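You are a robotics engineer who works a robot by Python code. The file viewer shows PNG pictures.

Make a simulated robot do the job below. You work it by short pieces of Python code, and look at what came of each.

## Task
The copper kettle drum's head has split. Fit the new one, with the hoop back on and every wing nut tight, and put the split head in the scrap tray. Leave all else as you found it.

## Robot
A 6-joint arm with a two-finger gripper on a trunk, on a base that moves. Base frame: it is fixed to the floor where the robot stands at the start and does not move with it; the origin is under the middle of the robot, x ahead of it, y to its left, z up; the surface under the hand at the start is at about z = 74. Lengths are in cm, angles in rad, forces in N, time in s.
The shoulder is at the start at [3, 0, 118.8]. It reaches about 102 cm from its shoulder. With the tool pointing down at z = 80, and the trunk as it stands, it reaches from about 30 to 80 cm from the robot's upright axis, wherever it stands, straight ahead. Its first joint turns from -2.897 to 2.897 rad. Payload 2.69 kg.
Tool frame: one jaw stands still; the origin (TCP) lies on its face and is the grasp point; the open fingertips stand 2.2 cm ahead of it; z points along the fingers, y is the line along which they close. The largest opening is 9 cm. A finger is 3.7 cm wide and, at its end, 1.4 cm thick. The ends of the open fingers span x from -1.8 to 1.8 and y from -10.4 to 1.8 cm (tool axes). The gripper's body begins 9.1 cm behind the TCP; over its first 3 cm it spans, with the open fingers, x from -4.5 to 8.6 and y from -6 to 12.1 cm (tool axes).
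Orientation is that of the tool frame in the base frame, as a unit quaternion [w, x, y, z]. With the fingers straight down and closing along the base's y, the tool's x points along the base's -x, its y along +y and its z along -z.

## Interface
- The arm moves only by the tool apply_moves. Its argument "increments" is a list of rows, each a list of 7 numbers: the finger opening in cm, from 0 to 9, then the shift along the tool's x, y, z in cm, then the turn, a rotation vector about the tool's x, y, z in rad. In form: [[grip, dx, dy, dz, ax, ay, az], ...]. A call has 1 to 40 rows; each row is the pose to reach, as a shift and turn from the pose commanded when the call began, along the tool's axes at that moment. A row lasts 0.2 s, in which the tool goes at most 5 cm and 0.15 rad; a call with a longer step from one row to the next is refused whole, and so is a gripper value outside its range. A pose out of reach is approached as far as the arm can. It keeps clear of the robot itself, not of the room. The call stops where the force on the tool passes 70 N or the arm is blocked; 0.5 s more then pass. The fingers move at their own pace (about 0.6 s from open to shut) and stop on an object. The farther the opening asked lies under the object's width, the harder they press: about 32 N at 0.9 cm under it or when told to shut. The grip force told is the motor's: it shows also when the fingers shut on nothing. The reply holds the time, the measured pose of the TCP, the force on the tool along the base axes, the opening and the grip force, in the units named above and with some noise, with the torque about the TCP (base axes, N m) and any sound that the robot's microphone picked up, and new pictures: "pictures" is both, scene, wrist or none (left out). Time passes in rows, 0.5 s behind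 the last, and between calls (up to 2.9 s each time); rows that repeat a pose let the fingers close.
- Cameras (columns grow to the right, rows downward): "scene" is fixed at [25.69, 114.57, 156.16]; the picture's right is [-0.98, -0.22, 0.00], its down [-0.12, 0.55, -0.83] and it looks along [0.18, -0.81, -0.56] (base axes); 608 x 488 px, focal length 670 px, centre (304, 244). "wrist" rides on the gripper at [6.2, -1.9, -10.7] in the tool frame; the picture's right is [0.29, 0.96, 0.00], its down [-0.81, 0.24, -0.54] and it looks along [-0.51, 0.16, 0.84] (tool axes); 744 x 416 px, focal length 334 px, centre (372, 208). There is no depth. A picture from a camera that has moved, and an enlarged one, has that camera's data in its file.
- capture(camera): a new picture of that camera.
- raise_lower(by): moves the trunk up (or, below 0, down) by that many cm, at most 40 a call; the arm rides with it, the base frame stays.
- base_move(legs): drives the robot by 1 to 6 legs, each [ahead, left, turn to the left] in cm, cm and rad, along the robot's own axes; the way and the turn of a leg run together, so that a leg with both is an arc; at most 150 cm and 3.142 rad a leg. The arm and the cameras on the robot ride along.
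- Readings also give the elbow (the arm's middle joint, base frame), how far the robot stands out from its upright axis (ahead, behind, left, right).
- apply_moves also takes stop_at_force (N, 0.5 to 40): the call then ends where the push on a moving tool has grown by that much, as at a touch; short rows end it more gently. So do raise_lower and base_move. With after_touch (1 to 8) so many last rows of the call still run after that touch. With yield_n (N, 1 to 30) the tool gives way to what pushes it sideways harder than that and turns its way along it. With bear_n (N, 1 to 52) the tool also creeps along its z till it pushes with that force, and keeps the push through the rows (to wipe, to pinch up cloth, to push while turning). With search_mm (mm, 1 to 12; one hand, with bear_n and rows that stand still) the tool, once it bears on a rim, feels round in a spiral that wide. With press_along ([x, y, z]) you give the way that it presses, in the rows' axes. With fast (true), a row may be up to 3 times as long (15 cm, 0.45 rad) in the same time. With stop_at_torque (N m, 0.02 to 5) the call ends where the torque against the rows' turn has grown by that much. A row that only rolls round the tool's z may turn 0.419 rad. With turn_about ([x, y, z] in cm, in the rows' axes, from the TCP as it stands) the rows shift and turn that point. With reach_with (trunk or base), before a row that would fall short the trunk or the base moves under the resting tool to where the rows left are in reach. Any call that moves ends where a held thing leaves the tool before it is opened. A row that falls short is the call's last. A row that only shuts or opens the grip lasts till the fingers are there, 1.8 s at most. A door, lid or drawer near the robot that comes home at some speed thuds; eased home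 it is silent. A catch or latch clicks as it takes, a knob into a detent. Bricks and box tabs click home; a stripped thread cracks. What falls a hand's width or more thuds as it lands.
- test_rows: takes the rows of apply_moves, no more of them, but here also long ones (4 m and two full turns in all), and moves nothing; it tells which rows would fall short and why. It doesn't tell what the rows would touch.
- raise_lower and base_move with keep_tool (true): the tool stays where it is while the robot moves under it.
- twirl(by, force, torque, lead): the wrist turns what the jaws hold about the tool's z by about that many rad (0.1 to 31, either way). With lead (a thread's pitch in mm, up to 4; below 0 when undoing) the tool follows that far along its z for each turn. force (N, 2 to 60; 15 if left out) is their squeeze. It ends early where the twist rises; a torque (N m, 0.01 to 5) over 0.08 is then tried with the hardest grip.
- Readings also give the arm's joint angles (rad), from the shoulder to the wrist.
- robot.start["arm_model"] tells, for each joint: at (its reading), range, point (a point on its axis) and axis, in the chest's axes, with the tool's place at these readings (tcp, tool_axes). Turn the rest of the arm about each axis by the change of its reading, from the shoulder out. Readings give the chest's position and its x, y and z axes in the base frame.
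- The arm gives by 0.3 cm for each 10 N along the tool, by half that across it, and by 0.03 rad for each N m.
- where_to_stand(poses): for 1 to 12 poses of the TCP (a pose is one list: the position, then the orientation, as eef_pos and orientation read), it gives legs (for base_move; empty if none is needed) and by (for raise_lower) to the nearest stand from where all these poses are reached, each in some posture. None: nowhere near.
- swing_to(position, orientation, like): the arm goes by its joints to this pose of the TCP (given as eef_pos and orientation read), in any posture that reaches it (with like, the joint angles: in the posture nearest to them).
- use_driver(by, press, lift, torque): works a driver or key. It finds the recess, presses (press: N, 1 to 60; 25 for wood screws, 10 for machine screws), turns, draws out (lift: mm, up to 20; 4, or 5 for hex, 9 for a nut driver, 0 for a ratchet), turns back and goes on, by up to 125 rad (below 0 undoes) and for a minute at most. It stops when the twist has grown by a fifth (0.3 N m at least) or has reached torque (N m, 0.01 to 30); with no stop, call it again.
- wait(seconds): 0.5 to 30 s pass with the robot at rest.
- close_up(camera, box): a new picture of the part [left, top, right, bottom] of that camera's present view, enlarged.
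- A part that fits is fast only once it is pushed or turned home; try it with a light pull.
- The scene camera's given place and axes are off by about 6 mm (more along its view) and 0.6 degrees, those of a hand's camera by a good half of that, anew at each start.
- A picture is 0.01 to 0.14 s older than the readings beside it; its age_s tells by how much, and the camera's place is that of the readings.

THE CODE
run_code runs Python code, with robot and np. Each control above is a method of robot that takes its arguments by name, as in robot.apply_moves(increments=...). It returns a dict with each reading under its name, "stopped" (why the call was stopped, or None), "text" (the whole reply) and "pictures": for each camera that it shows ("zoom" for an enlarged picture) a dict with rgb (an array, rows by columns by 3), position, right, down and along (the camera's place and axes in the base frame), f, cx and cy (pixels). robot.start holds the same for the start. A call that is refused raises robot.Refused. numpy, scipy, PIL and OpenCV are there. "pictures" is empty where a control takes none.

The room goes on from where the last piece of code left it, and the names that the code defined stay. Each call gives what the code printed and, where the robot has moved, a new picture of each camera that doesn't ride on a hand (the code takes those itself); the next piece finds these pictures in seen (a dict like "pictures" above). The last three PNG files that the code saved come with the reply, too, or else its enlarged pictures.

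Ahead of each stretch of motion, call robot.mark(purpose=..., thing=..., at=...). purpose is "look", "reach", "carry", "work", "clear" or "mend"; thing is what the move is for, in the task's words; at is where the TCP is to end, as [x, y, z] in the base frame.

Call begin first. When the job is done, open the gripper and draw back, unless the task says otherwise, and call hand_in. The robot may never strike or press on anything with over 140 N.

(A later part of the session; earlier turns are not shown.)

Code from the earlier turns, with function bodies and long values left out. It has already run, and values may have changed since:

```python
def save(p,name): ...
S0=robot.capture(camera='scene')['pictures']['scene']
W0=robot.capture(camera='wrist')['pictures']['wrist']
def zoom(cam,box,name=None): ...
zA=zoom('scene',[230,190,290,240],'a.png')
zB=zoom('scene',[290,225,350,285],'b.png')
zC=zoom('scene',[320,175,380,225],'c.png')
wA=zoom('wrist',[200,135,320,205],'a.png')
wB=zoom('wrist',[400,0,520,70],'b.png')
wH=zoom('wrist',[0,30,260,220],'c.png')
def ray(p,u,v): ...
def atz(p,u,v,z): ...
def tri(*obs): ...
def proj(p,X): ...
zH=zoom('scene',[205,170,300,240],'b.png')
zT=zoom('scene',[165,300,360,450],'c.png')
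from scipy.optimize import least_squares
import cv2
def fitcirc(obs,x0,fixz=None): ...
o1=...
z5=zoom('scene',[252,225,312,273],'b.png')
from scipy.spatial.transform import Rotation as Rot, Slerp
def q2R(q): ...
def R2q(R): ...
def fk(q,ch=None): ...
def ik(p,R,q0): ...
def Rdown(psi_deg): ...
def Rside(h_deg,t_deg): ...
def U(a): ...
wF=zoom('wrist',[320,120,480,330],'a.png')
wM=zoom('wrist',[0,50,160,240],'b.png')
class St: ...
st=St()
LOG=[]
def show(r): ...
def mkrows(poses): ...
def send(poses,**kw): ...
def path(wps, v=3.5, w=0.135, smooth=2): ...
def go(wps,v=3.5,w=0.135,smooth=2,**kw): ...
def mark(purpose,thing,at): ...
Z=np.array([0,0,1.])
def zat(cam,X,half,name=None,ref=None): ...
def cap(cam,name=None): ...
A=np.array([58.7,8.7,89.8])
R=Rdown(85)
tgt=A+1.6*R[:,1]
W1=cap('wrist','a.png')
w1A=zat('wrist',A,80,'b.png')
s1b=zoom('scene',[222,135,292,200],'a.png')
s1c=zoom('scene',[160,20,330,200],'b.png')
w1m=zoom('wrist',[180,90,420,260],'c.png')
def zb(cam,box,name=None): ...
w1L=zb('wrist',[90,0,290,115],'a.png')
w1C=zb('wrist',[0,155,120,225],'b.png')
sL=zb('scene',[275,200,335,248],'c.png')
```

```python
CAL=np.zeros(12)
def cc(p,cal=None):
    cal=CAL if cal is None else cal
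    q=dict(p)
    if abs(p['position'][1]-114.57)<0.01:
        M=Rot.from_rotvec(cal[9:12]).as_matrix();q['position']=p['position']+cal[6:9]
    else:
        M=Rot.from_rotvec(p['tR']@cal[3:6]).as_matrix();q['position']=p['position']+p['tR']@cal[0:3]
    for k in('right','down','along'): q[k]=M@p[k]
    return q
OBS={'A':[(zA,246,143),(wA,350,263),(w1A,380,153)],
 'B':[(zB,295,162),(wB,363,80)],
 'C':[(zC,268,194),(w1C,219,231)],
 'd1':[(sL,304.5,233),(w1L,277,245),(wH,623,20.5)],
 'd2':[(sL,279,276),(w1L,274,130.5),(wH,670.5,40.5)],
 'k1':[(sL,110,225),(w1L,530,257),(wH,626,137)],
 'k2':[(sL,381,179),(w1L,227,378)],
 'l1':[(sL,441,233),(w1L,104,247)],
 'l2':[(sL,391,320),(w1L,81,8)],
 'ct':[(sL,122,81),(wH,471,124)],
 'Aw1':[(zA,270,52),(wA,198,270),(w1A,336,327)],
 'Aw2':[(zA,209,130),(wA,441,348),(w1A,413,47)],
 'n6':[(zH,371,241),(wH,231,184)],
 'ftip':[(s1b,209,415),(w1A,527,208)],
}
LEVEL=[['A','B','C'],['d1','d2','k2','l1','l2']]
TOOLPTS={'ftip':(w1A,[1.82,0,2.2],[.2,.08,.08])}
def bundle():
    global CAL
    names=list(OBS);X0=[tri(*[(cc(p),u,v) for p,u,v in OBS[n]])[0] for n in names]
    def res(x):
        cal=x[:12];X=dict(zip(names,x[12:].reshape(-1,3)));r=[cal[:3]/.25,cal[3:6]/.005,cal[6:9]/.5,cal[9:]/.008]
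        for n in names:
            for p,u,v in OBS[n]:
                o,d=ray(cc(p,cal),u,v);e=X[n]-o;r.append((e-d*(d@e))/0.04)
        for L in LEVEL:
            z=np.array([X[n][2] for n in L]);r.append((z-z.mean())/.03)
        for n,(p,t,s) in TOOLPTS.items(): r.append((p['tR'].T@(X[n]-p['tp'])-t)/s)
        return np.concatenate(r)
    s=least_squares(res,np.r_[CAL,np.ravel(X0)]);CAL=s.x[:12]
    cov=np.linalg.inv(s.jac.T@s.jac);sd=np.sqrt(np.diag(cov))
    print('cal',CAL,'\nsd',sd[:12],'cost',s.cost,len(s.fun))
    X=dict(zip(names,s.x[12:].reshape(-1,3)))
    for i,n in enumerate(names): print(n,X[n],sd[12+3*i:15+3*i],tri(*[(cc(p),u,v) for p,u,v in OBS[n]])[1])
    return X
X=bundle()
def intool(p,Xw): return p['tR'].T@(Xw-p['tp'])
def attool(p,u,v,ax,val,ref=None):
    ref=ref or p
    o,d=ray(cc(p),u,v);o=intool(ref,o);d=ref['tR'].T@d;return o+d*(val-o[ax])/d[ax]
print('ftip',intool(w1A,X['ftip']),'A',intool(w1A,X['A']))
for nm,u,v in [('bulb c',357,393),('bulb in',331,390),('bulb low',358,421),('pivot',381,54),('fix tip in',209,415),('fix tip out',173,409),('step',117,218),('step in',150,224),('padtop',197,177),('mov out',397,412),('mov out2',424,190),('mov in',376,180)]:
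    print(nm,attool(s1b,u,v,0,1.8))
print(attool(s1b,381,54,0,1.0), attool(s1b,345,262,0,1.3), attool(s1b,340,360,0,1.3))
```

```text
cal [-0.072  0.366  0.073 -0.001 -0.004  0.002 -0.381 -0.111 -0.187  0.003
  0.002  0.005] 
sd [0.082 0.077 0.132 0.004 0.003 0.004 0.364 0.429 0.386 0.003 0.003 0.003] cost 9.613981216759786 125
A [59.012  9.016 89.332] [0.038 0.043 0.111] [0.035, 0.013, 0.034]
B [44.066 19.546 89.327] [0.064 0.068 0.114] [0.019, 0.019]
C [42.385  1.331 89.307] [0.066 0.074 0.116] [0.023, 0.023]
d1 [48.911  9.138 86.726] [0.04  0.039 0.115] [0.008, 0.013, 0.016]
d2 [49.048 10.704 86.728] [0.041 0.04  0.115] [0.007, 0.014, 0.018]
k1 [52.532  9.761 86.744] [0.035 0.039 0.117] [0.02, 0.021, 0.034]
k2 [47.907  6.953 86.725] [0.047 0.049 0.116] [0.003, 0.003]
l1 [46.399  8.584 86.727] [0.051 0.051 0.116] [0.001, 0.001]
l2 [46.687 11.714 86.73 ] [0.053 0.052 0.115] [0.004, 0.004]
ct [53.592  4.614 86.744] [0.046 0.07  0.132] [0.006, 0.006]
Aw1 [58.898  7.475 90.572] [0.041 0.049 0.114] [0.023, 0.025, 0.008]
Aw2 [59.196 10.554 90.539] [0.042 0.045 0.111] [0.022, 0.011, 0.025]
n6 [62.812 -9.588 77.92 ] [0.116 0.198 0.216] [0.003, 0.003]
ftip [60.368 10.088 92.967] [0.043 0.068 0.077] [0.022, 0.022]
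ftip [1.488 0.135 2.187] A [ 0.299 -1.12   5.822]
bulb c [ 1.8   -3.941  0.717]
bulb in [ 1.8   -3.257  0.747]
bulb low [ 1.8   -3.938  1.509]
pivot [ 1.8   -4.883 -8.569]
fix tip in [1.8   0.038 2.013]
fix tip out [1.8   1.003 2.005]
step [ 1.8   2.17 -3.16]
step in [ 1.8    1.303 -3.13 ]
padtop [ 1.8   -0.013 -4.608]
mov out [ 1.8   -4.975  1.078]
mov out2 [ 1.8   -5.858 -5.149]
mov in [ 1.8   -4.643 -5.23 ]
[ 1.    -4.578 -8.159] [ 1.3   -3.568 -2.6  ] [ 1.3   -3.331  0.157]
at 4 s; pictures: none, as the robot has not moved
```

```python
def atplane(p,u,v,P,n):
    o,d=ray(cc(p),u,v);return o+d*((P-o)@n)/(d@n)
A,B,C=X['A'],X['B'],X['C'];O=(A+B+C)/3
print(O,[ (np.degrees(np.arctan2(*(P-O)[1::-1])),np.linalg.norm(P-O)) for P in (A,B,C)])
wd=X['Aw2']-X['Aw1'];wa=np.degrees(np.arctan2(wd[1],wd[0]));print(wa)
n=U(wa+90)
for u,v in [(309,197),(250,191),(181,214),(178,246),(227,259),(296,232),(440,241),(481,268),(498,320),(468,340),(419,328),(412,272)]:
    P=atplane(wA,u,v,A+0.18*n,n)-A;print((u,v),round(P@U(wa),2),round(P[2],2))
print('hub d',np.linalg.norm(atz(cc(w1A),298,153,A[2]-.08)-atz(cc(w1A),464,150,A[2]-.08)),'hole',np.linalg.norm(atz(cc(w1A),340,153,A[2])-atz(cc(w1A),420,153,A[2])),'rod tip',np.linalg.norm(atz(cc(w1A),354,147,A[2]-.4)-atz(cc(w1A),409,147,A[2]-.4)))
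print('rod tip',tri((cc(w1A),381.5,147),(cc(wA),356,254)))
print('ear corner',tri((cc(w1A),205,138),(cc(wA),343,69),(cc(zA),355,199)))
print('ear corner2',tri((cc(w1A),349,31),(cc(wA),447,197),(cc(zA),259,230)))
# heights on the drum's near side
for nm,u,v,rr in [('hoop top',520,207,8.6),('hoop bottom',520,301,8.6),('flange top',520,313,8.85),('flange bot',520,346,8.85)]:
    o,d=ray(cc(z5),u,v);ts=np.linspace(100,125,5000);pts=o+ts[:,None]*d;i=np.argmax(np.linalg.norm(pts[:,:2]-O[:2],axis=1)<rr);print(nm,pts[i])
print('bulb at 9',attool(wM,140,75,0,1.8),'bulb at 3',attool(w1m,305,65,0,1.8))
o1c=[(cc(p),pts) for p,pts in o1];print(fitcirc(o1c,[65,-10,77,8.6]))
print('card corner',tri((cc(S0),115,307),(cc(S0),115,307.01)) if 0 else '', 'tray corners',tri((cc(zT),206,58),(cc(W0),439,163)),tri((cc(zT),45,318),(cc(W0),583,215)),tri((cc(zT),449,418),(cc(W0),726,51)))
```

```text
[48.488  9.964 89.322] [(np.float64(-5.149935409922922), np.float64(10.567163246029404)), (np.float64(114.77316713131357), np.float64(10.55243967253972)), (np.float64(-125.25744559383295), np.float64(10.57208777711048))]
84.48015939513951
(309, 197) -0.88 -0.93
(250, 191) -1.56 -0.58
(181, 214) -2.07 0.5
(178, 246) -1.84 1.23
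(227, 259) -1.26 1.16
(296, 232) -0.75 0.02
(440, 241) 0.92 -0.96
(481, 268) 1.57 -0.63
(498, 320) 2.07 0.48
(468, 340) 1.83 1.17
(419, 328) 1.22 1.27
(412, 272) 0.8 0.04
hub d 1.815096508078819 hole 0.8702043587046255 rod tip 0.6115207001700032
rod tip (array([59.035,  9.017, 89.065]), [0.003, 0.003])
ear corner (array([56.99 ,  8.301, 87.913]), [0.013, 0.013, 0.007])
ear corner2 (array([58.472,  9.885, 87.944]), [0.03, 0.017, 0.039])
hoop top [47.131 18.455 88.042]
hoop bottom [47.131 18.454 86.012]
flange top [47.075 18.698 85.928]
flange bot [47.075 18.698 85.206]
bulb at 9 [ 1.8   -8.837 -1.405] bulb at 3 [ 1.8   -3.651  0.146]
(array([ 66.171, -11.561,  76.991,   8.85 ]), np.float64(0.1945717544531682))
card corner  tray corners (array([58.611, 26.721, 76.36 ]), [0.087, 0.087]) (array([60.19 , 47.706, 76.398]), [0.205, 0.205]) (array([39.143, 49.267, 76.376]), [0.098, 0.098])
at 4 s; pictures: none, as the robot has not moved
```

```python
def sync(k=1.0):
    r=st.last;st.p=st.p+k*(np.array(r['eef_pos'])-st.p)
    st.R=Rot.from_rotvec(k*Rot.from_matrix(q2R(r['orientation'])@st.R.T).as_rotvec()).as_matrix()@st.R
sync(0.8)
def npose(N,psi,off,z):
    R=Rdown(psi);p=np.array([N[0],N[1],z])+off*R[:,1];return p,R
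p1,R1=npose(A,150,2.5,93.3);p2,R2=npose(A,174.5,2.55,91.6);p3,R3=npose(A,174.5,2.55,90.45)
mark('reach','wing nut',p3)
r=go([(p1,R1,5.2),(p2,R2,5.2),(p3,R3,5.2,0.6)])
W2=cap('wrist','a.png');w2A=zat('wrist',A,100,'b.png');s2=zat('scene',A+1*Z,50,'c.png')
print(proj(cc(w2A),A),intool(w2A,A))
```

```text
t 7.7 pos [59.37, 11.58, 90.48] dpos [0.113 0.026 0.03 ] drot [-0.004 -0.002 -0.004] F [-0.4, 0.0, -0.6] T [-0.01, -0.01, 0.01] open 5.06 0.0 q [-0.202, 0.831, 0.0, 1.71, -0.003, 0.593, 0.307]  
   > joints allow a turn about the tool's z of: [2.618, -3.316]
[340.049 193.592] [ 0.102 -2.583  1.158]
at 8 s; pictures: scene, a.png, b.png, c.png
```

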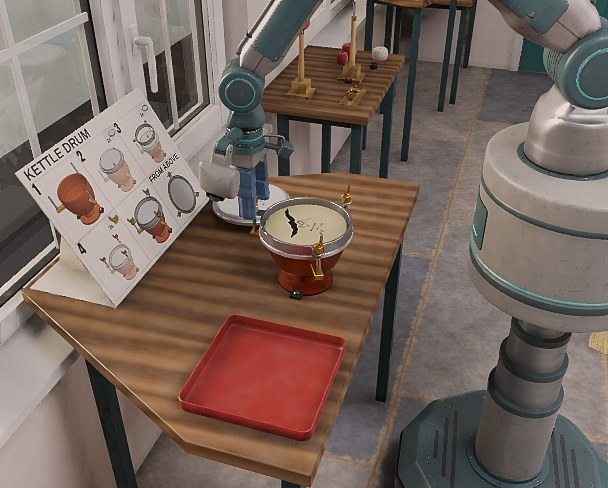

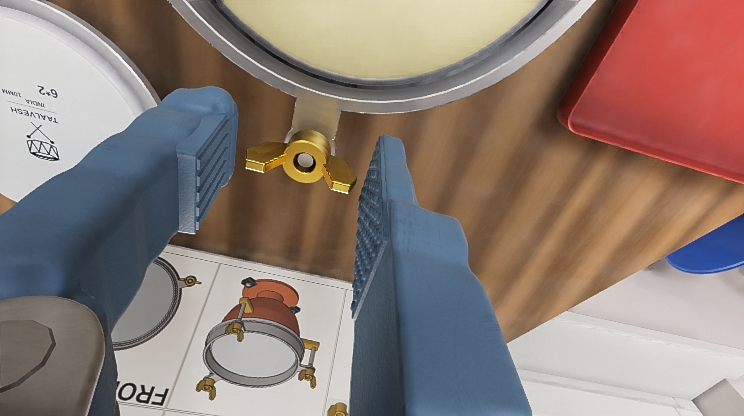

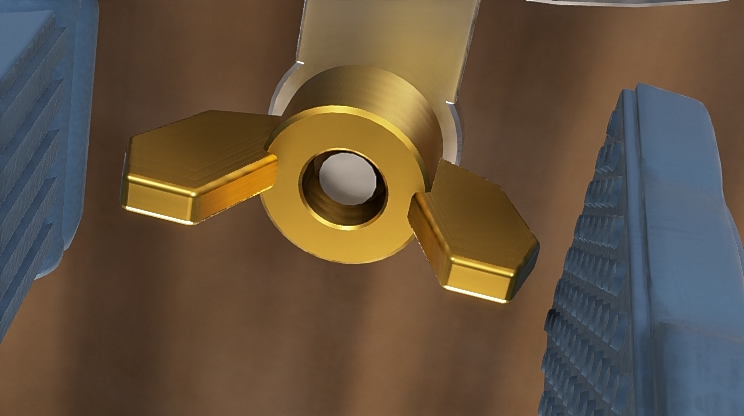

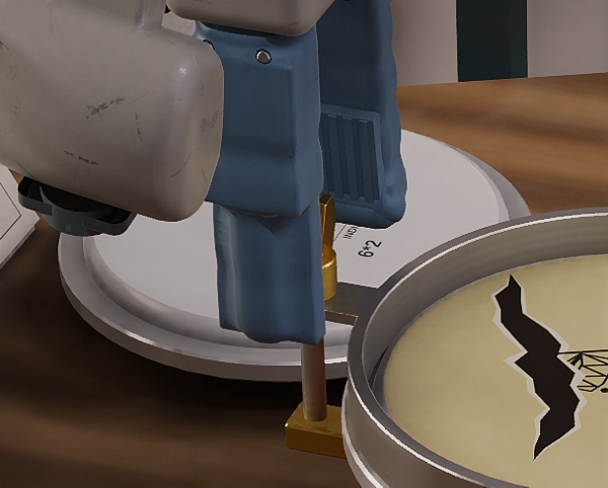

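```python
w2H=zb('wrist',[0,5,200,205],'a.png')
w2T=zb('wrist',[520,30,744,200],'b.png')
w2L=zb('wrist',[0,80,120,170],'c.png')
```

```text
at 8 s; pictures: a.png, b.png, c.png
```

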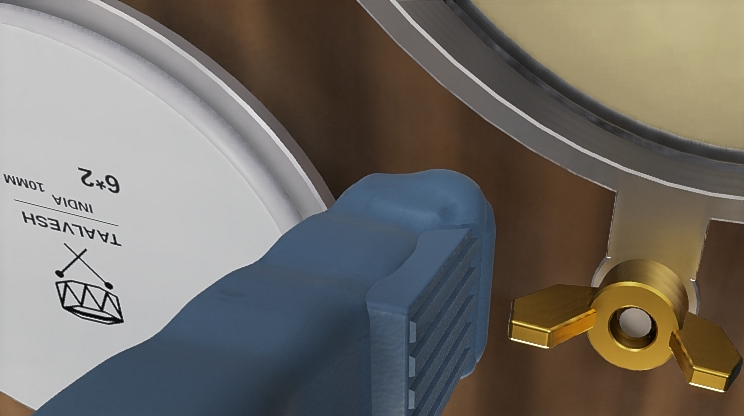

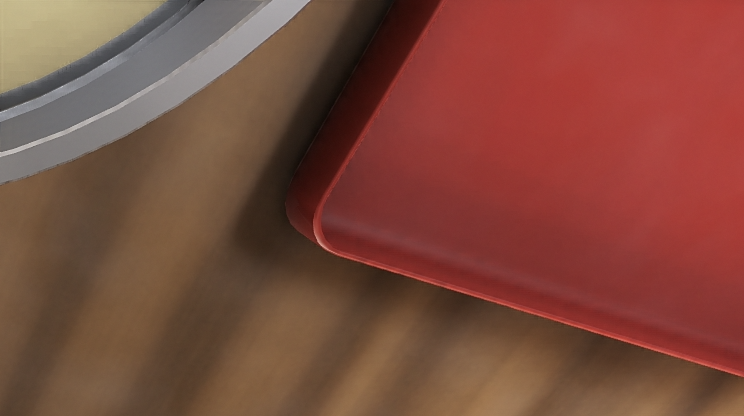

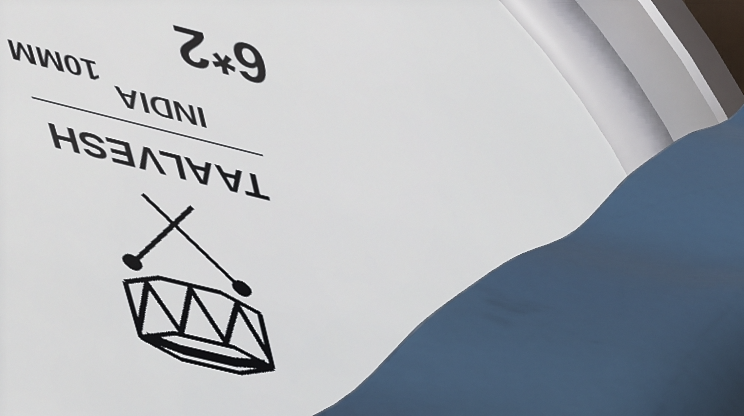

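```python
OBS['A'].append((w2A,344,189));OBS['Aw1'].append((w2A,160,203));OBS['Aw2'].append((w2A,480,283))
OBS['nd1']=[(zA,217,64),(w2L,132,262)];OBS['nd2']=[(zA,191,97),(w2L,241.5,288.5)];OBS['nl1']=[(zA,326,65),(w2L,32,97)]
OBS['n6'].append((w2L,253,66))
LEVEL.append(['nd1','nd2','nl1'])
X=bundle();A,B,C=X['A'],X['B'],X['C'];O=(A+B+C)/3
sync(0.6)
def arc(N,psi0,psi1,off0,off1,z0,z1,g,step=0.14):
    n=max(1,int(np.ceil(abs(np.radians(psi1-psi0))/step)))
    return [npose(N,psi0+(psi1-psi0)*k/n,off0+(off1-off0)*k/n,z0+(z1-z0)*k/n)+(g,) for k in range(1,n+1)]
zg=90.42
mark('reach','wing nut',npose(A,174.5,2.07,zg)[0])
r=send([npose(A,174.5,2.25,zg)+(4.7,),npose(A,174.5,2.07,zg)+(4.3,),npose(A,174.5,2.07,zg)+(3.1,)])
w3A=zat('wrist',A,100,'b.png');print(proj(cc(w3A),A),intool(w3A,A))
```

```text
cal [-0.107  0.295 -0.051 -0.004  0.001 -0.    -0.425 -0.121  0.237  0.006
  0.004  0.006] 
sd [0.048 0.041 0.123 0.003 0.002 0.003 0.296 0.416 0.342 0.003 0.002 0.003] cost 14.00228995406835 158
A [58.993  9.017 89.316] [0.029 0.031 0.11 ] [0.043, 0.019, 0.034, 0.01]
B [43.996 19.555 89.328] [0.055 0.065 0.113] [0.028, 0.028]
C [42.342  1.305 89.293] [0.063 0.072 0.115] [0.024, 0.024]
d1 [48.86   9.133 86.713] [0.035 0.037 0.113] [0.012, 0.022, 0.026]
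d2 [48.994 10.705 86.716] [0.036 0.038 0.113] [0.01, 0.024, 0.028]
k1 [52.49   9.764 86.722] [0.03  0.036 0.116] [0.018, 0.018, 0.028]
k2 [47.859  6.951 86.71 ] [0.043 0.048 0.115] [0.004, 0.004]
l1 [46.345  8.583 86.715] [0.047 0.05  0.114] [0.0, 0.0]
l2 [46.626 11.723 86.722] [0.048 0.05  0.114] [0.006, 0.006]
ct [53.567  4.587 86.692] [0.042 0.066 0.13 ] [0.012, 0.012]
Aw1 [58.878  7.47  90.542] [0.034 0.037 0.112] [0.027, 0.043, 0.012, 0.027]
Aw2 [59.175 10.551 90.508] [0.033 0.031 0.108] [0.021, 0.026, 0.024, 0.019]
n6 [62.786 -9.544 77.821] [0.089 0.152 0.196] [0.017, 0.037, 0.053]
ftip [60.356 10.072 92.942] [0.038 0.058 0.076] [0.023, 0.023]
nd1 [ 66.346 -12.208  77.895] [0.127 0.227 0.235] [0.009, 0.009]
nd2 [ 66.504 -10.657  77.891] [0.125 0.215 0.233] [0.013, 0.013]
nl1 [ 63.851 -12.754  77.894] [0.116 0.233 0.235] [0.003, 0.003]
t 8.7 pos [59.2, 11.05, 90.42] dpos [ 0.008 -0.027  0.   ] drot [-0.004 -0.002 -0.004] F [-0.3, -0.2, 0.5] T [0.01, 0.01, 0.0] open 3.91 27.0 q [-0.195, 0.831, 0.0, 1.717, -0.003, 0.59, 0.298]  
   > joints allow a turn about the tool's z of: [2.618, -3.316]
[343.938 191.539] [ 0.005 -2.039  1.112]
at 9 s; pictures: scene, b.png
```

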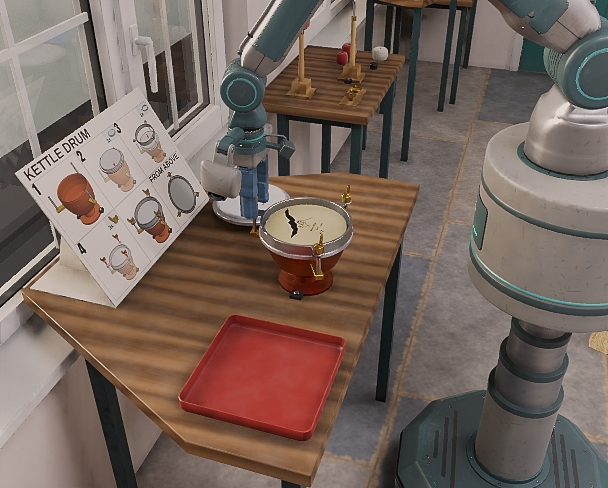

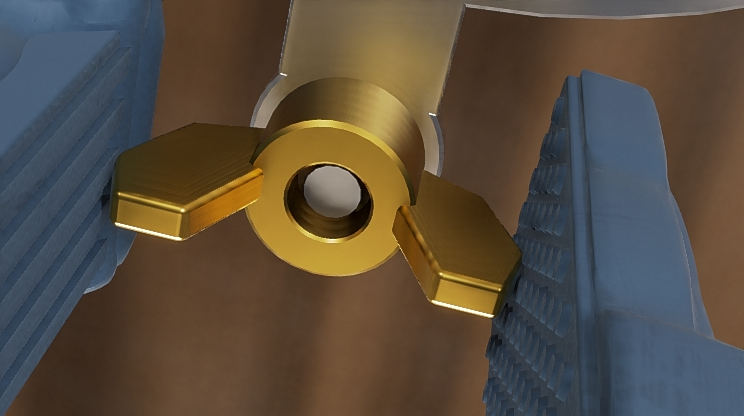

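```python
print(attool(w3A,329,203,2,1.11))
mark('work','wing nut',npose(A,180,2.07,zg)[0])
r=send(arc(A,174.5,180,2.07,2.07,zg,zg,2.8,0.05))
w4A=zat('wrist',A,100,'b.png');print(proj(cc(w4A),A),intool(w4A,A))
```

```text
[-0.17  -2.163  1.11 ]
t 9.4 pos [58.93, 11.03, 90.43] dpos [-0.063 -0.057  0.01 ] drot [ 0.002 -0.    -0.018] F [0.0, 2.3, 1.1] T [0.07, 0.04, -0.36] open 3.91 26.8 q [-0.194, 0.827, 0.0, 1.724, 0.005, 0.586, 0.208]  
   > joints allow a turn about the tool's z of: [2.793, -3.142]
[342.877 190.051] [-0.099 -2.014  1.11 ]
at 9 s; pictures: scene, b.png
```

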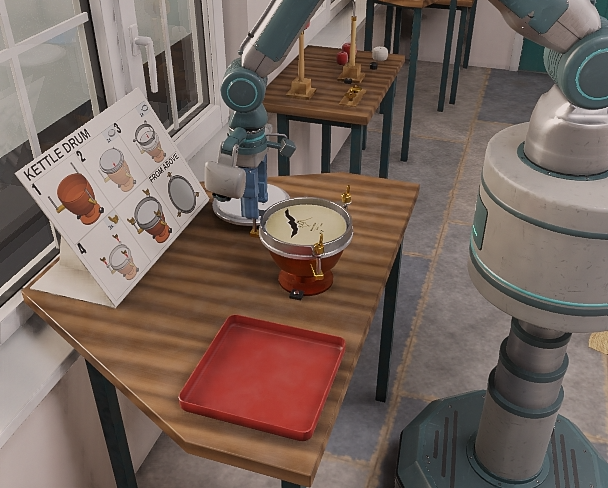

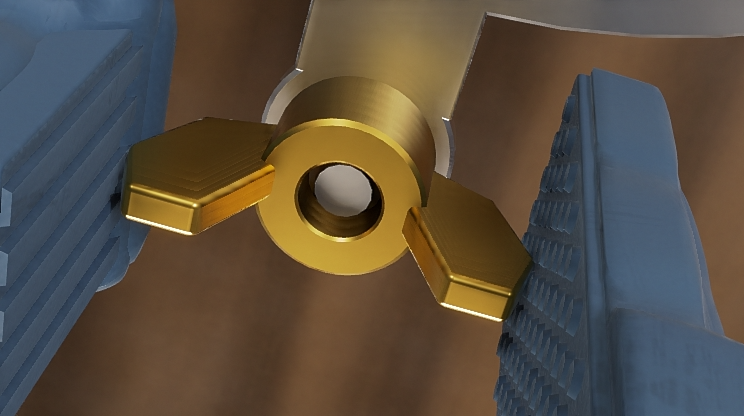

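```python
print(attool(w4A,338,201,2,1.11))
def roll(ang,dz,g,off=2.09,step=0.3,dy=0,**kw):
    # turn by ang (rad, + = anticlockwise from above) about the nut's axis, rising by dz
    n=int(np.ceil(abs(ang)/step))+1
    s=np.cumsum([0.5]+[1]*(n-2)+[0.5]);s=s/s[-1]
    rows=[[float(g),0,0,float(-dz*k),0,0,float(-ang*k)] for k in s]
    r=robot.apply_moves(increments=rows,turn_about=[0,-float(off),0],**kw)
    c=st.p-off*st.R[:,1]-dz*st.R[:,2];st.R=st.R@Rot.from_rotvec([0,0,-ang]).as_matrix();st.p=c+off*st.R[:,1];st.g=g
    show(r)
    if r['stopped']: sync(1)
    return r
mark('work','wing nut',npose(A,350,2.07,zg)[0])
try: r=roll(np.radians(170),0.07,2.8)
except robot.Refused as e: print(e)
W5=cap('wrist','a.png');w5A=zat('wrist',A,100,'b.png');print(proj(cc(w5A),A),intool(w5A,A))
```

```text
[-0.238 -2.038  1.11 ]
row 2 steps farther than a row can; nothing moved
[342.877 190.051] [-0.099 -2.014  1.11 ]
at 9 s; pictures: scene, a.png, b.png
```

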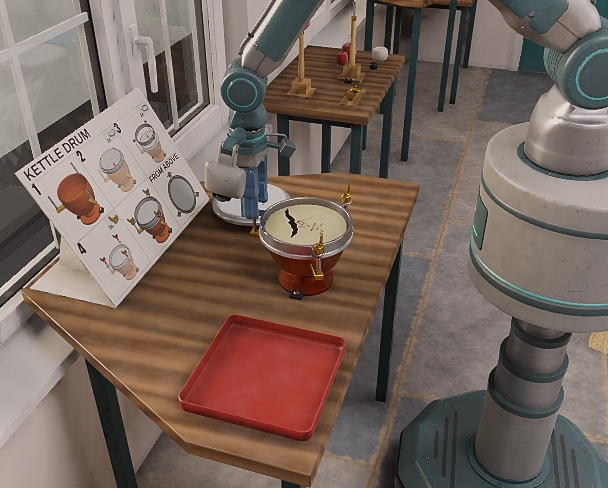

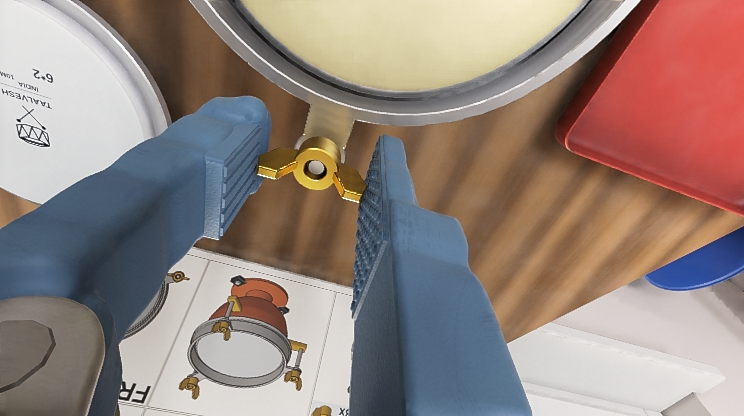

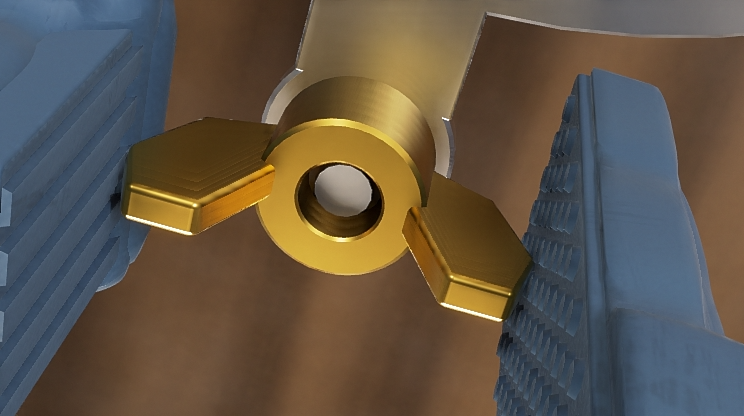

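```python
def roll(ang,dz,g,ax=(-0.1,-2.1),step=0.148,**kw):
    n=int(np.ceil(abs(ang)/step))
    s=np.arange(1,n+1)/n
    rows=[[float(g),0,0,float(-dz*k),0,0,float(-ang*k)] for k in s]
    a=np.array([ax[0],ax[1],0.])
    r=robot.apply_moves(increments=rows,turn_about=a.tolist(),**kw)
    c=st.p+st.R@a-dz*st.R[:,2];st.R=st.R@Rot.from_rotvec([0,0,-ang]).as_matrix();st.p=c-st.R@a;st.g=g
    show(r)
    if r['stopped']: sync(1)
    return r
r=roll(np.radians(85),0.04,2.8)
W5=cap('wrist','a.png');w5A=zat('wrist',A,100,'b.png');print(proj(cc(w5A),A),intool(w5A,A))
s5=zat('scene',A,40,'c.png')
```

```text
t 12.0 pos [57.1, 9.1, 90.46] dpos [ 0.108  0.03  -0.   ] drot [ 0.006  0.003 -0.   ] F [2.9, 0.8, 0.2] T [0.03, 0.03, -0.04] open 3.88 26.0 q [-0.164, 0.792, 0.0, 1.806, 0.009, 0.541, -1.325]  
   > joints allow a turn about the tool's z of: [4.189, -1.571]
[344.798 191.479] [-0.077 -1.897  1.139]
at 12 s; pictures: scene, a.png, b.png, c.png
```

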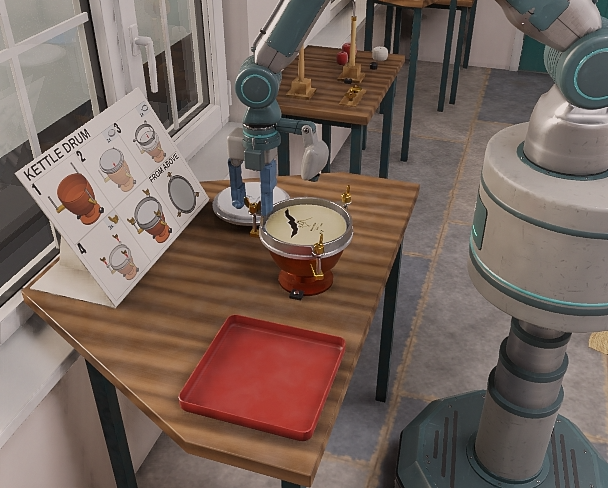

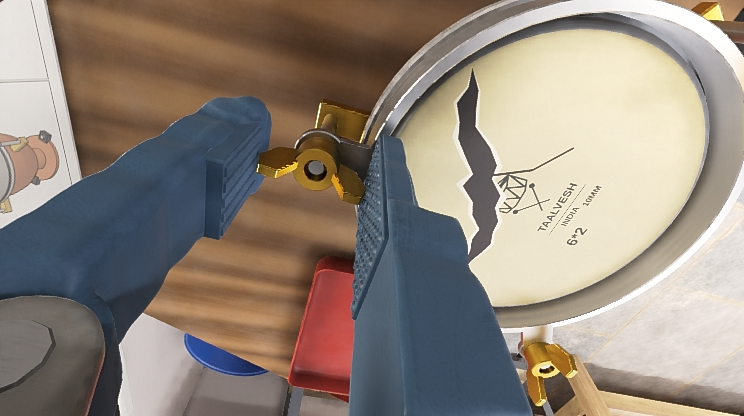

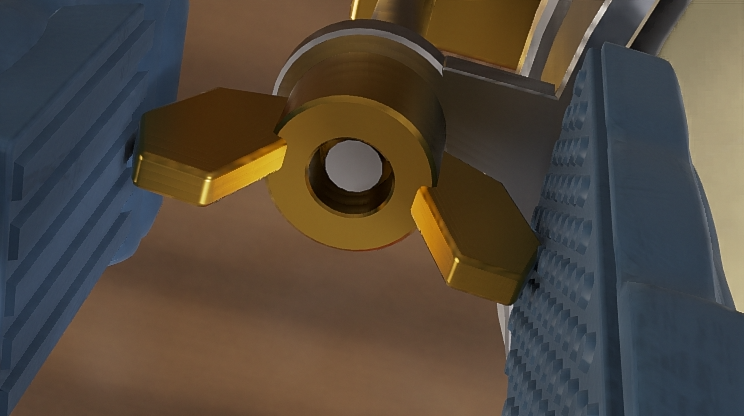

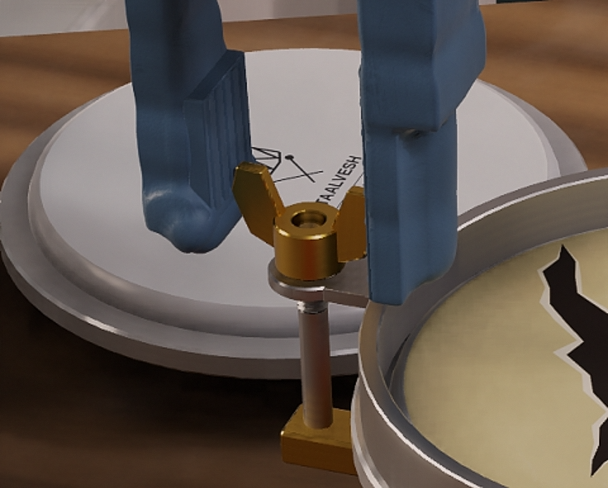

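```python
print(attool(w5A,350,178,2,1.11))
w5B=zb('wrist',[485,330,605,416],'a.png');w5L=zb('wrist',[450,140,620,250],'b.png');w5D=zb('wrist',[370,0,744,340])
r=roll(np.radians(85),0.04,2.8,ax=(-0.15,-2.05))
W6=cap('wrist');w6A=zat('wrist',A,100,'c.png');print(proj(cc(w6A),A),intool(w6A,A))
```

```text
[ 0.108 -1.874  1.11 ]
t 14.6 pos [58.94, 6.97, 90.41] dpos [ 0.101 -0.026 -0.09 ] drot [-0.    -0.002  0.   ] F [1.3, 3.4, -0.7] T [0.0, -0.07, -0.11] open 3.88 26.4 q [-0.124, 0.813, 0.0, 1.756, -0.003, 0.567, -2.84]  
   > joints allow a turn about the tool's z of: [5.76, -0.175]
[345.425 190.033] [-0.305 -2.025  1.094]
at 15 s; pictures: scene, a.png, b.png, c.png
```

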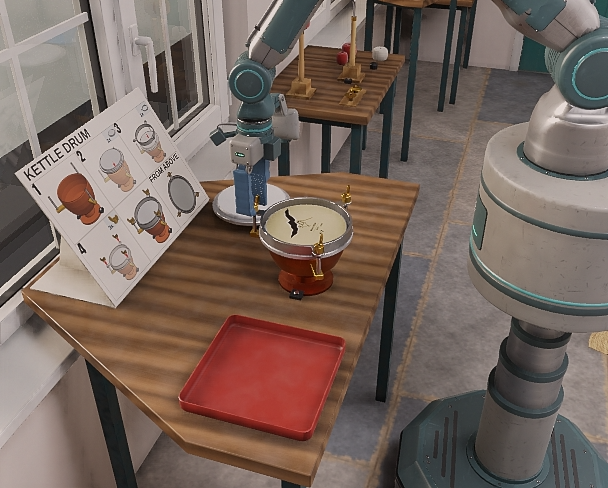

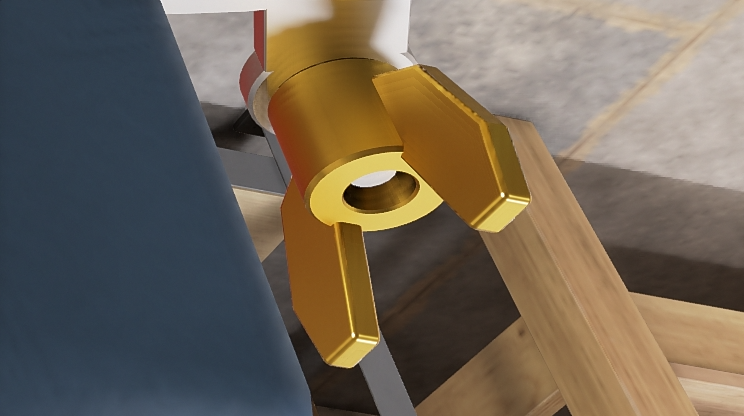

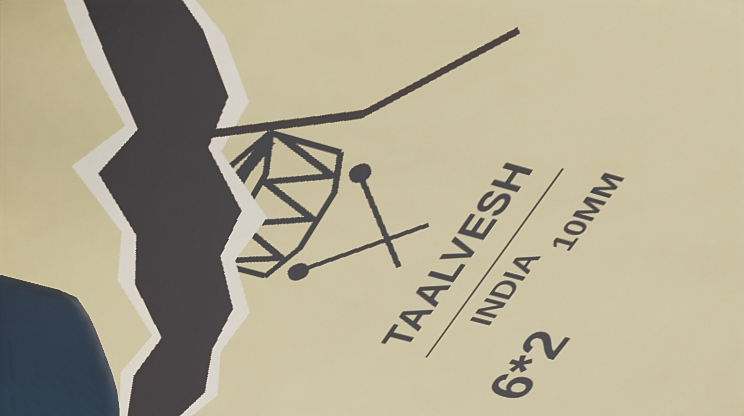

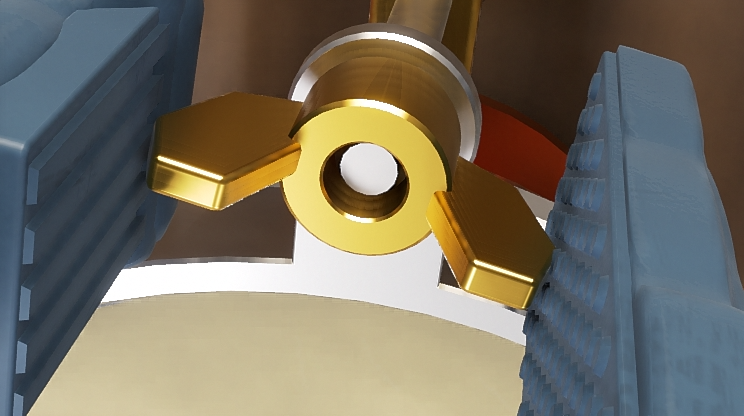

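```python
for nm in ['W0','W1','w1A','W2','w2A','w3A','w4A','W5','w5A','w5B','w5L','W6','w6A']:
    p=globals()[nm];print(nm,intool(p,p['position']),p['tR'].T@p['along'],p['tR'].T@p['right'],p['f'],p['cx'],p['cy'],p['age_s'])
for p,u,v in[(w3A,329,203),(w4A,338,201),(w5A,350,178),(w6A,365,180)]: print((u-p['cx'])/p['f']*333.9+372,(v-p['cy'])/p['f']*333.9+208,attool(p,u,v,2,1.11))
for l in LOG: print(l['eef_pos'],fk(l['joint angles'])[0]-l['eef_pos'],l['robot x, y, heading'],l['chest position'])
```

```text
W0 [  6.111  -2.021 -10.614] [-0.514  0.155  0.844] [0.289 0.957 0.   ] 333.9 372.0 208.0 0.113
W1 [  5.978  -1.897 -10.678] [-0.511  0.155  0.845] [ 0.288  0.958 -0.002] 333.9 372.0 208.0 0.131
w1A [  5.978  -1.897 -10.678] [-0.511  0.155  0.845] [ 0.288  0.958 -0.002] 1543.4 492.2 540.8 0.131
W2 [  6.149  -2.027 -10.566] [-0.513  0.156  0.844] [ 0.287  0.958 -0.003] 333.9 372.0 208.0 0.133
w2A [  6.149  -2.027 -10.566] [-0.513  0.156  0.844] [ 0.287  0.958 -0.003] 1240.2 594.9 356.6 0.133
w3A [  6.096  -2.053 -10.736] [-0.513  0.155  0.845] [ 0.287  0.958 -0.002] 1242.2 539.4 343.8 0.127
w4A [  6.007  -1.897 -10.674] [-0.513  0.155  0.845] [ 0.288  0.958 -0.   ] 1240.2 550.3 341.7 0.127
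W5 [  6.312  -1.733 -10.54 ] [-0.513  0.153  0.845] [0.286 0.958 0.   ] 333.9 372.0 208.0 0.129
w5A [  6.312  -1.733 -10.54 ] [-0.513  0.153  0.845] [0.286 0.958 0.   ] 1240.2 561.4 315.7 0.129
w5B [  6.312  -1.733 -10.54 ] [-0.513  0.153  0.845] [0.286 0.958 0.   ] 1615.2 -464.8 -590.1 0.129
w5L [  6.312  -1.733 -10.54 ] [-0.513  0.153  0.845] [0.286 0.958 0.   ] 1262.8 -244.4 257.2 0.129
W6 [  6.151  -1.751 -10.697] [-0.514  0.157  0.843] [ 0.288  0.958 -0.003] 333.9 372.0 208.0 0.113
w6A [  6.151  -1.751 -10.697] [-0.514  0.157  0.843] [ 0.288  0.958 -0.003] 1240.2 576.3 319.4 0.113
315.4450491064241 170.15334084688456 [-0.17  -2.163  1.11 ]
314.8423076923077 170.11923076923077 [-0.238 -2.038  1.11 ]
315.0846153846154 170.9269230769231 [ 0.108 -1.874  1.11 ]
315.1115384615385 170.46923076923076 [-0.138 -1.851  1.11 ]
[60.12, 8.61, 95.15] [-0.253 -0.084  0.311] [-0.18, 0.29, 0.003] [0.39, 0.05, 118.66]
[59.37, 11.58, 90.48] [-0.248 -0.132  0.367] [-0.18, 0.29, 0.003] [0.4, 0.08, 118.66]
[59.2, 11.05, 90.42] [-0.29  -0.052  0.256] [-0.18, 0.29, 0.003] [0.37, 0.07, 118.66]
[58.93, 11.03, 90.43] [-0.187 -0.015  0.304] [-0.18, 0.29, 0.003] [0.42, 0.2, 118.82]
[57.1, 9.1, 90.46] [-0.338 -0.091  0.296] [-0.18, 0.29, 0.003] [0.46, 0.16, 118.82]
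[58.94, 6.97, 90.41] [-0.393 -0.082  0.348] [-0.18, 0.29, 0.003] [0.44, 0.09, 118.79]
at 15 s; pictures: none, as the robot has not moved
```

```python
PICS=[W0,W1,W2,w3A,w4A,W5,W6]
def fitmount():
    global MNT,WOFF
    Am=np.vstack([np.hstack([p['tR'],np.eye(3)]) for p in PICS]+[np.hstack([np.eye(3),np.zeros((3,3))])*2]);b=np.concatenate([p['position']-p['tp'] for p in PICS]+[np.array([6.2,-1.9,-10.7])*2])
    x=np.linalg.lstsq(Am,b,rcond=None)[0];MNT,WOFF=x[:3],x[3:];print(x,(Am@x-b).reshape(-1,3).std(0))
fitmount()
def camtcp(p): return p['position']-WOFF-p['tR']@MNT
for p,l in zip(PICS[1:],LOG): print(camtcp(p),p['tp'],camtcp(p)-fk(l['joint angles'])[0])
def cc(p,cal=None):
    cal=CAL if cal is None else cal
    q=dict(p)
    if abs(p['position'][1]-114.57)<0.01:
        M=Rot.from_rotvec(cal[9:12]).as_matrix();q['position']=p['position']+cal[6:9]
    else:
        M=Rot.from_rotvec(p['tR']@cal[3:6]).as_matrix();q['position']=p['position']-WOFF+p['tR']@cal[0:3]
    for k in('right','down','along'): q[k]=M@p[k]
    return q
def tcpof(p): return p['tp'] if abs(p['position'][1]-114.57)<0.01 else camtcp(p)
def intool(p,Xw): return p['tR'].T@(Xw-tcpof(p))
w1A['tp']=camtcp(w1A)
OBS['B'].append((w5B,381,191));OBS['d1'].append((w5L,360,173));OBS['d2'].append((w5L,298.5,271.5));OBS['k1'].append((w5L,72,166));OBS['k2'].append((w5L,519,30));OBS['l1'].append((w5L,563,168));OBS['l2'].append((w5L,426,357))
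OBS['rodA']=[(w1A,381.5,147),(wA,356,252),(w2A,347,178),(w3A,332,190),(w4A,343,189.5),(w5A,354,165),(w6A,369,167)]
X=bundle();A,B,C=X['A'],X['B'],X['C'];O=(A+B+C)/3
for p,u,v in[(w3A,329,203),(w4A,338,201),(w5A,350,178),(w6A,365,180)]: print(attool(p,u,v,2,1.11))
s6=zoom('scene',[230,190,290,240],'a.png')
```

```text
[  6.145  -1.87  -10.7    -0.003  -0.137  -0.056] [0.084 0.049 0.062]
[60.083  8.583 95.184] [60.12  8.61 95.15] [ 0.216  0.056 -0.277]
[59.354 11.56  90.403] [59.37 11.58 90.48] [ 0.232  0.112 -0.445]
[59.234 11.    90.513] [59.2  11.05 90.42] [ 0.324  0.002 -0.164]
[59.072 11.137 90.46 ] [58.93 11.03 90.43] [ 0.329  0.122 -0.274]
[56.952  9.085 90.356] [57.1   9.1  90.46] [ 0.19   0.076 -0.399]
[58.928  6.99  90.464] [58.94  6.97 90.41] [ 0.381  0.101 -0.294]
cal [-0.252  0.282  0.195 -0.004 -0.001  0.01   0.189 -0.796  0.398  0.011
  0.    -0.001] 
sd [0.027 0.027 0.109 0.001 0.002 0.002 0.256 0.325 0.319 0.003 0.002 0.002] cost 51.51396391910745 200
A [58.973  9.078 89.376] [0.026 0.027 0.108] [0.044, 0.028, 0.014, 0.037]
B [44.169 19.603 89.368] [0.046 0.041 0.109] [0.013, 0.067, 0.06]
C [42.369  1.6   89.323] [0.051 0.065 0.112] [0.03, 0.03]
d1 [48.92   9.249 86.736] [0.031 0.029 0.109] [0.015, 0.037, 0.05, 0.037]
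d2 [49.067 10.805 86.741] [0.032 0.028 0.108] [0.013, 0.037, 0.051, 0.039]
k1 [52.538  9.841 86.754] [0.026 0.025 0.109] [0.021, 0.019, 0.029, 0.033]
k2 [47.89   7.079 86.722] [0.038 0.036 0.11 ] [0.018, 0.021, 0.022]
l1 [46.393  8.703 86.726] [0.041 0.037 0.11 ] [0.02, 0.033, 0.036]
l2 [46.699 11.816 86.737] [0.042 0.036 0.109] [0.019, 0.03, 0.036]
ct [53.57   4.717 86.729] [0.041 0.065 0.128] [0.024, 0.024]
Aw1 [58.822  7.582 90.644] [0.03  0.034 0.11 ] [0.039, 0.057, 0.03, 0.047]
Aw2 [59.149 10.598 90.602] [0.029 0.027 0.108] [0.041, 0.029, 0.056, 0.013]
n6 [62.71  -9.485 77.745] [0.079 0.144 0.192] [0.035, 0.069, 0.1]
ftip [60.297 10.114 92.998] [0.033 0.056 0.076] [0.045, 0.045]
nd1 [ 66.184 -12.015  77.927] [0.117 0.219 0.23 ] [0.014, 0.014]
nd2 [ 66.356 -10.482  77.924] [0.116 0.208 0.229] [0.017, 0.017]
nl1 [ 63.699 -12.525  77.927] [0.105 0.225 0.231] [0.002, 0.002]
rodA [59.064  9.035 89.085] [0.018 0.017 0.112] [0.116, 0.059, 0.049, 0.136, 0.108, 0.05, 0.058]
[-0.137 -2.038  1.11 ]
[-0.148 -2.071  1.11 ]
[-0.175 -2.076  1.11 ]
[-0.179 -2.03   1.11 ]
at 15 s; pictures: a.png
```

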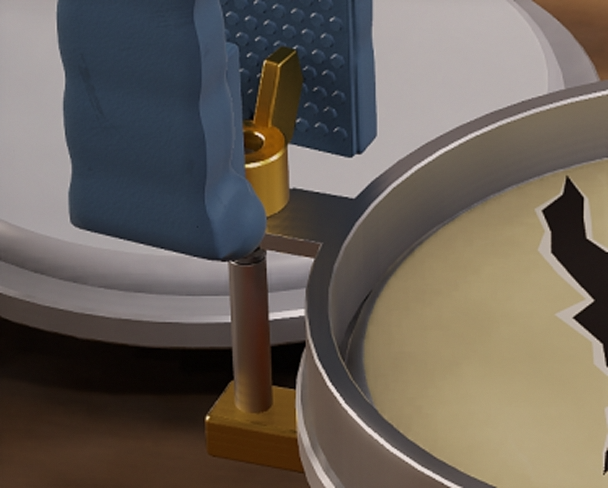

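```python
def ease(ang_deg,step):
    n=int(np.ceil(abs(np.radians(ang_deg))/step))+1
    s=np.cumsum([0.5]+[1]*(n-2)+[0.5]);return s/s[-1]
OFF=2.06
def regrip_rows(N,psi_from,psi_to,z,g=2.8):
    rows=[(st.p,st.R,5.1)]
    for k in ease(psi_to-psi_from,0.40): rows.append(npose(N,psi_from+(psi_to-psi_from)*k,2.5,z)+(5.1,))
    rows+=[npose(N,psi_to,OFF,z)+(5.1,),npose(N,psi_to,OFF,z)+(g,)]
    return rows
def undo_cycle(N,lo,hi,z,cur=None,pull=0.12):
    rows=regrip_rows(N,hi if cur is None else cur,lo,z)
    for k in ease(hi-lo,0.25): rows.append(npose(N,lo+(hi-lo)*k,OFF,z+k*(hi-lo)/360*0.125+pull*k**3)+(2.8,))
    return send(rows,fast=True)
NA=np.array([59.02,9.04]);zg=90.42+0.0625;turnsA=0.49
r=undo_cycle(NA,170,350,zg);zg+=0.0625;turnsA+=0.5
s7=zoom('scene',[230,190,290,240],'a.png');w7=zb('wrist',[215,115,415,227],'b.png');PICS.append(w7)
```

```text
t 21.2 pos [58.65, 7.07, 90.59] dpos [-0.012  0.059 -0.075] drot [ 0.     0.004 -0.004] F [5.3, 1.3, -2.6] T [-0.02, 0.02, -0.15] open 3.88 31.7 q [-0.126, 0.81, 0.0, 1.759, 0.0, 0.569, -2.836]  
   > joints allow a turn about the tool's z of: [5.76, -0.175]
at 21 s; pictures: scene, a.png, b.png
```

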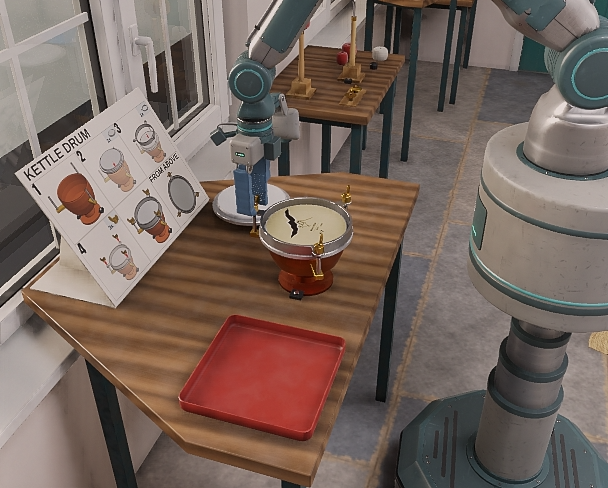

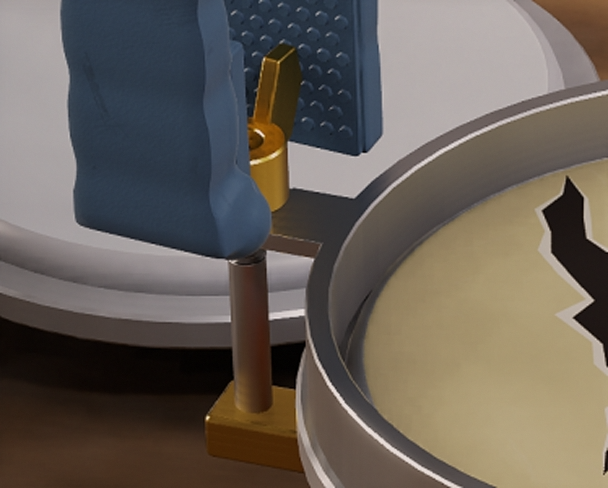

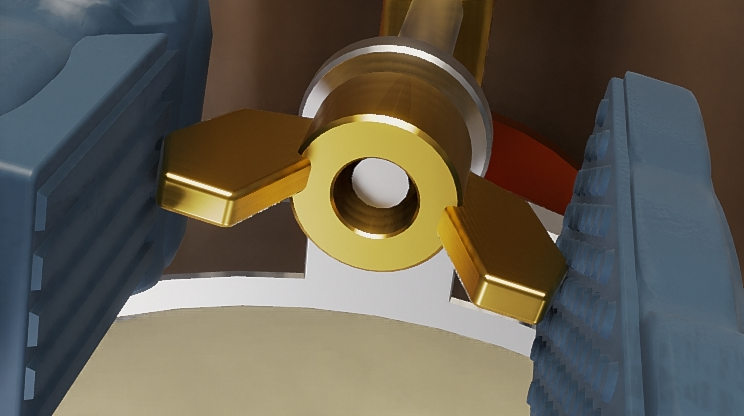

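```python
def track(p0,p1,box,srch=40):
    l,t,r_,b=box;T=p0['rgb'][t:b,l:r_];t0=max(0,t-srch);l0=max(0,l-srch)
    m=cv2.matchTemplate(p1['rgb'][t0:b+srch,l0:r_+srch],T,cv2.TM_CCOEFF_NORMED)
    m=cv2.resize(m,None,fx=8,fy=8,interpolation=cv2.INTER_CUBIC);j,i=np.unravel_index(m.argmax(),m.shape)
    return np.array([(i+.5)/8-.5+l0-l,(j+.5)/8-.5+t0-t]),m.max()
print(track(s6,s7,(255,42,305,170)))
PITCH=0.15
def undo_cycle(N,lo,hi,z,cur=None,pull=0.15):
    rows=regrip_rows(N,hi if cur is None else cur,lo,z)
    for k in ease(hi-lo,0.25): rows.append(npose(N,lo+(hi-lo)*k,OFF,z+k*(hi-lo)/360*PITCH+pull*k**3)+(2.8,))
    return send(rows,fast=True)
NA=np.array([59.07,9.05]);zg=90.42+0.15
sp=zoom('scene',[230,185,290,235])
for i in range(3):
    r=undo_cycle(NA,170,350,zg);zg+=PITCH/2;turnsA+=0.5
    sn=zoom('scene',[230,185,290,235],'a.png');print(turnsA,track(sp,sn,(258,88,305,190)))
    NA+=np.array(r['contact_force'][:2])/200
    if r['stopped'] or r['contact_force'][2]>-1.5: break
w7=zb('wrist',[215,115,415,227],'b.png');PICS.append(w7)
```

```text
(array([-0.438, -2.688]), np.float32(0.96805954))
t 28.0 pos [58.79, 7.06, 90.55] dpos [ 0.078  0.039 -0.245] drot [0. 0. 0.] F [2.3, 3.7, -2.6] T [-0.1, 0.09, -0.07] open 3.93 31.9 q [-0.126, 0.808, 0.0, 1.759, 0.0, 0.571, -2.841]  
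   > joints allow a turn about the tool's z of: [5.76, -0.175]
1.49 (array([-0.062, -3.312]), np.float32(0.90319324))
t 34.9 pos [58.79, 7.08, 90.65] dpos [ 0.066  0.04  -0.22 ] drot [-0.002  0.004 -0.002] F [0.2, 5.4, -4.0] T [-0.02, 0.09, -0.06] open 3.93 32.6 q [-0.126, 0.808, 0.0, 1.756, -0.002, 0.576, -2.838]  
   > joints allow a turn about the tool's z of: [5.76, -0.175]
1.99 (array([-1.688, -7.312]), np.float32(0.90233576))
t 42.0 pos [58.62, 7.04, 90.7] dpos [-0.105 -0.027 -0.245] drot [-0.002  0.004  0.   ] F [-0.2, 1.2, -4.1] T [-0.08, 0.12, -0.02] open 3.93 31.6 q [-0.126, 0.806, 0.0, 1.758, 0.0, 0.578, -2.843]  
   > joints allow a turn about the tool's z of: [5.76, -0.175]
2.49 (array([-2.438, -9.688]), np.float32(0.8821659))
at 42 s; pictures: scene, a.png, b.png
```

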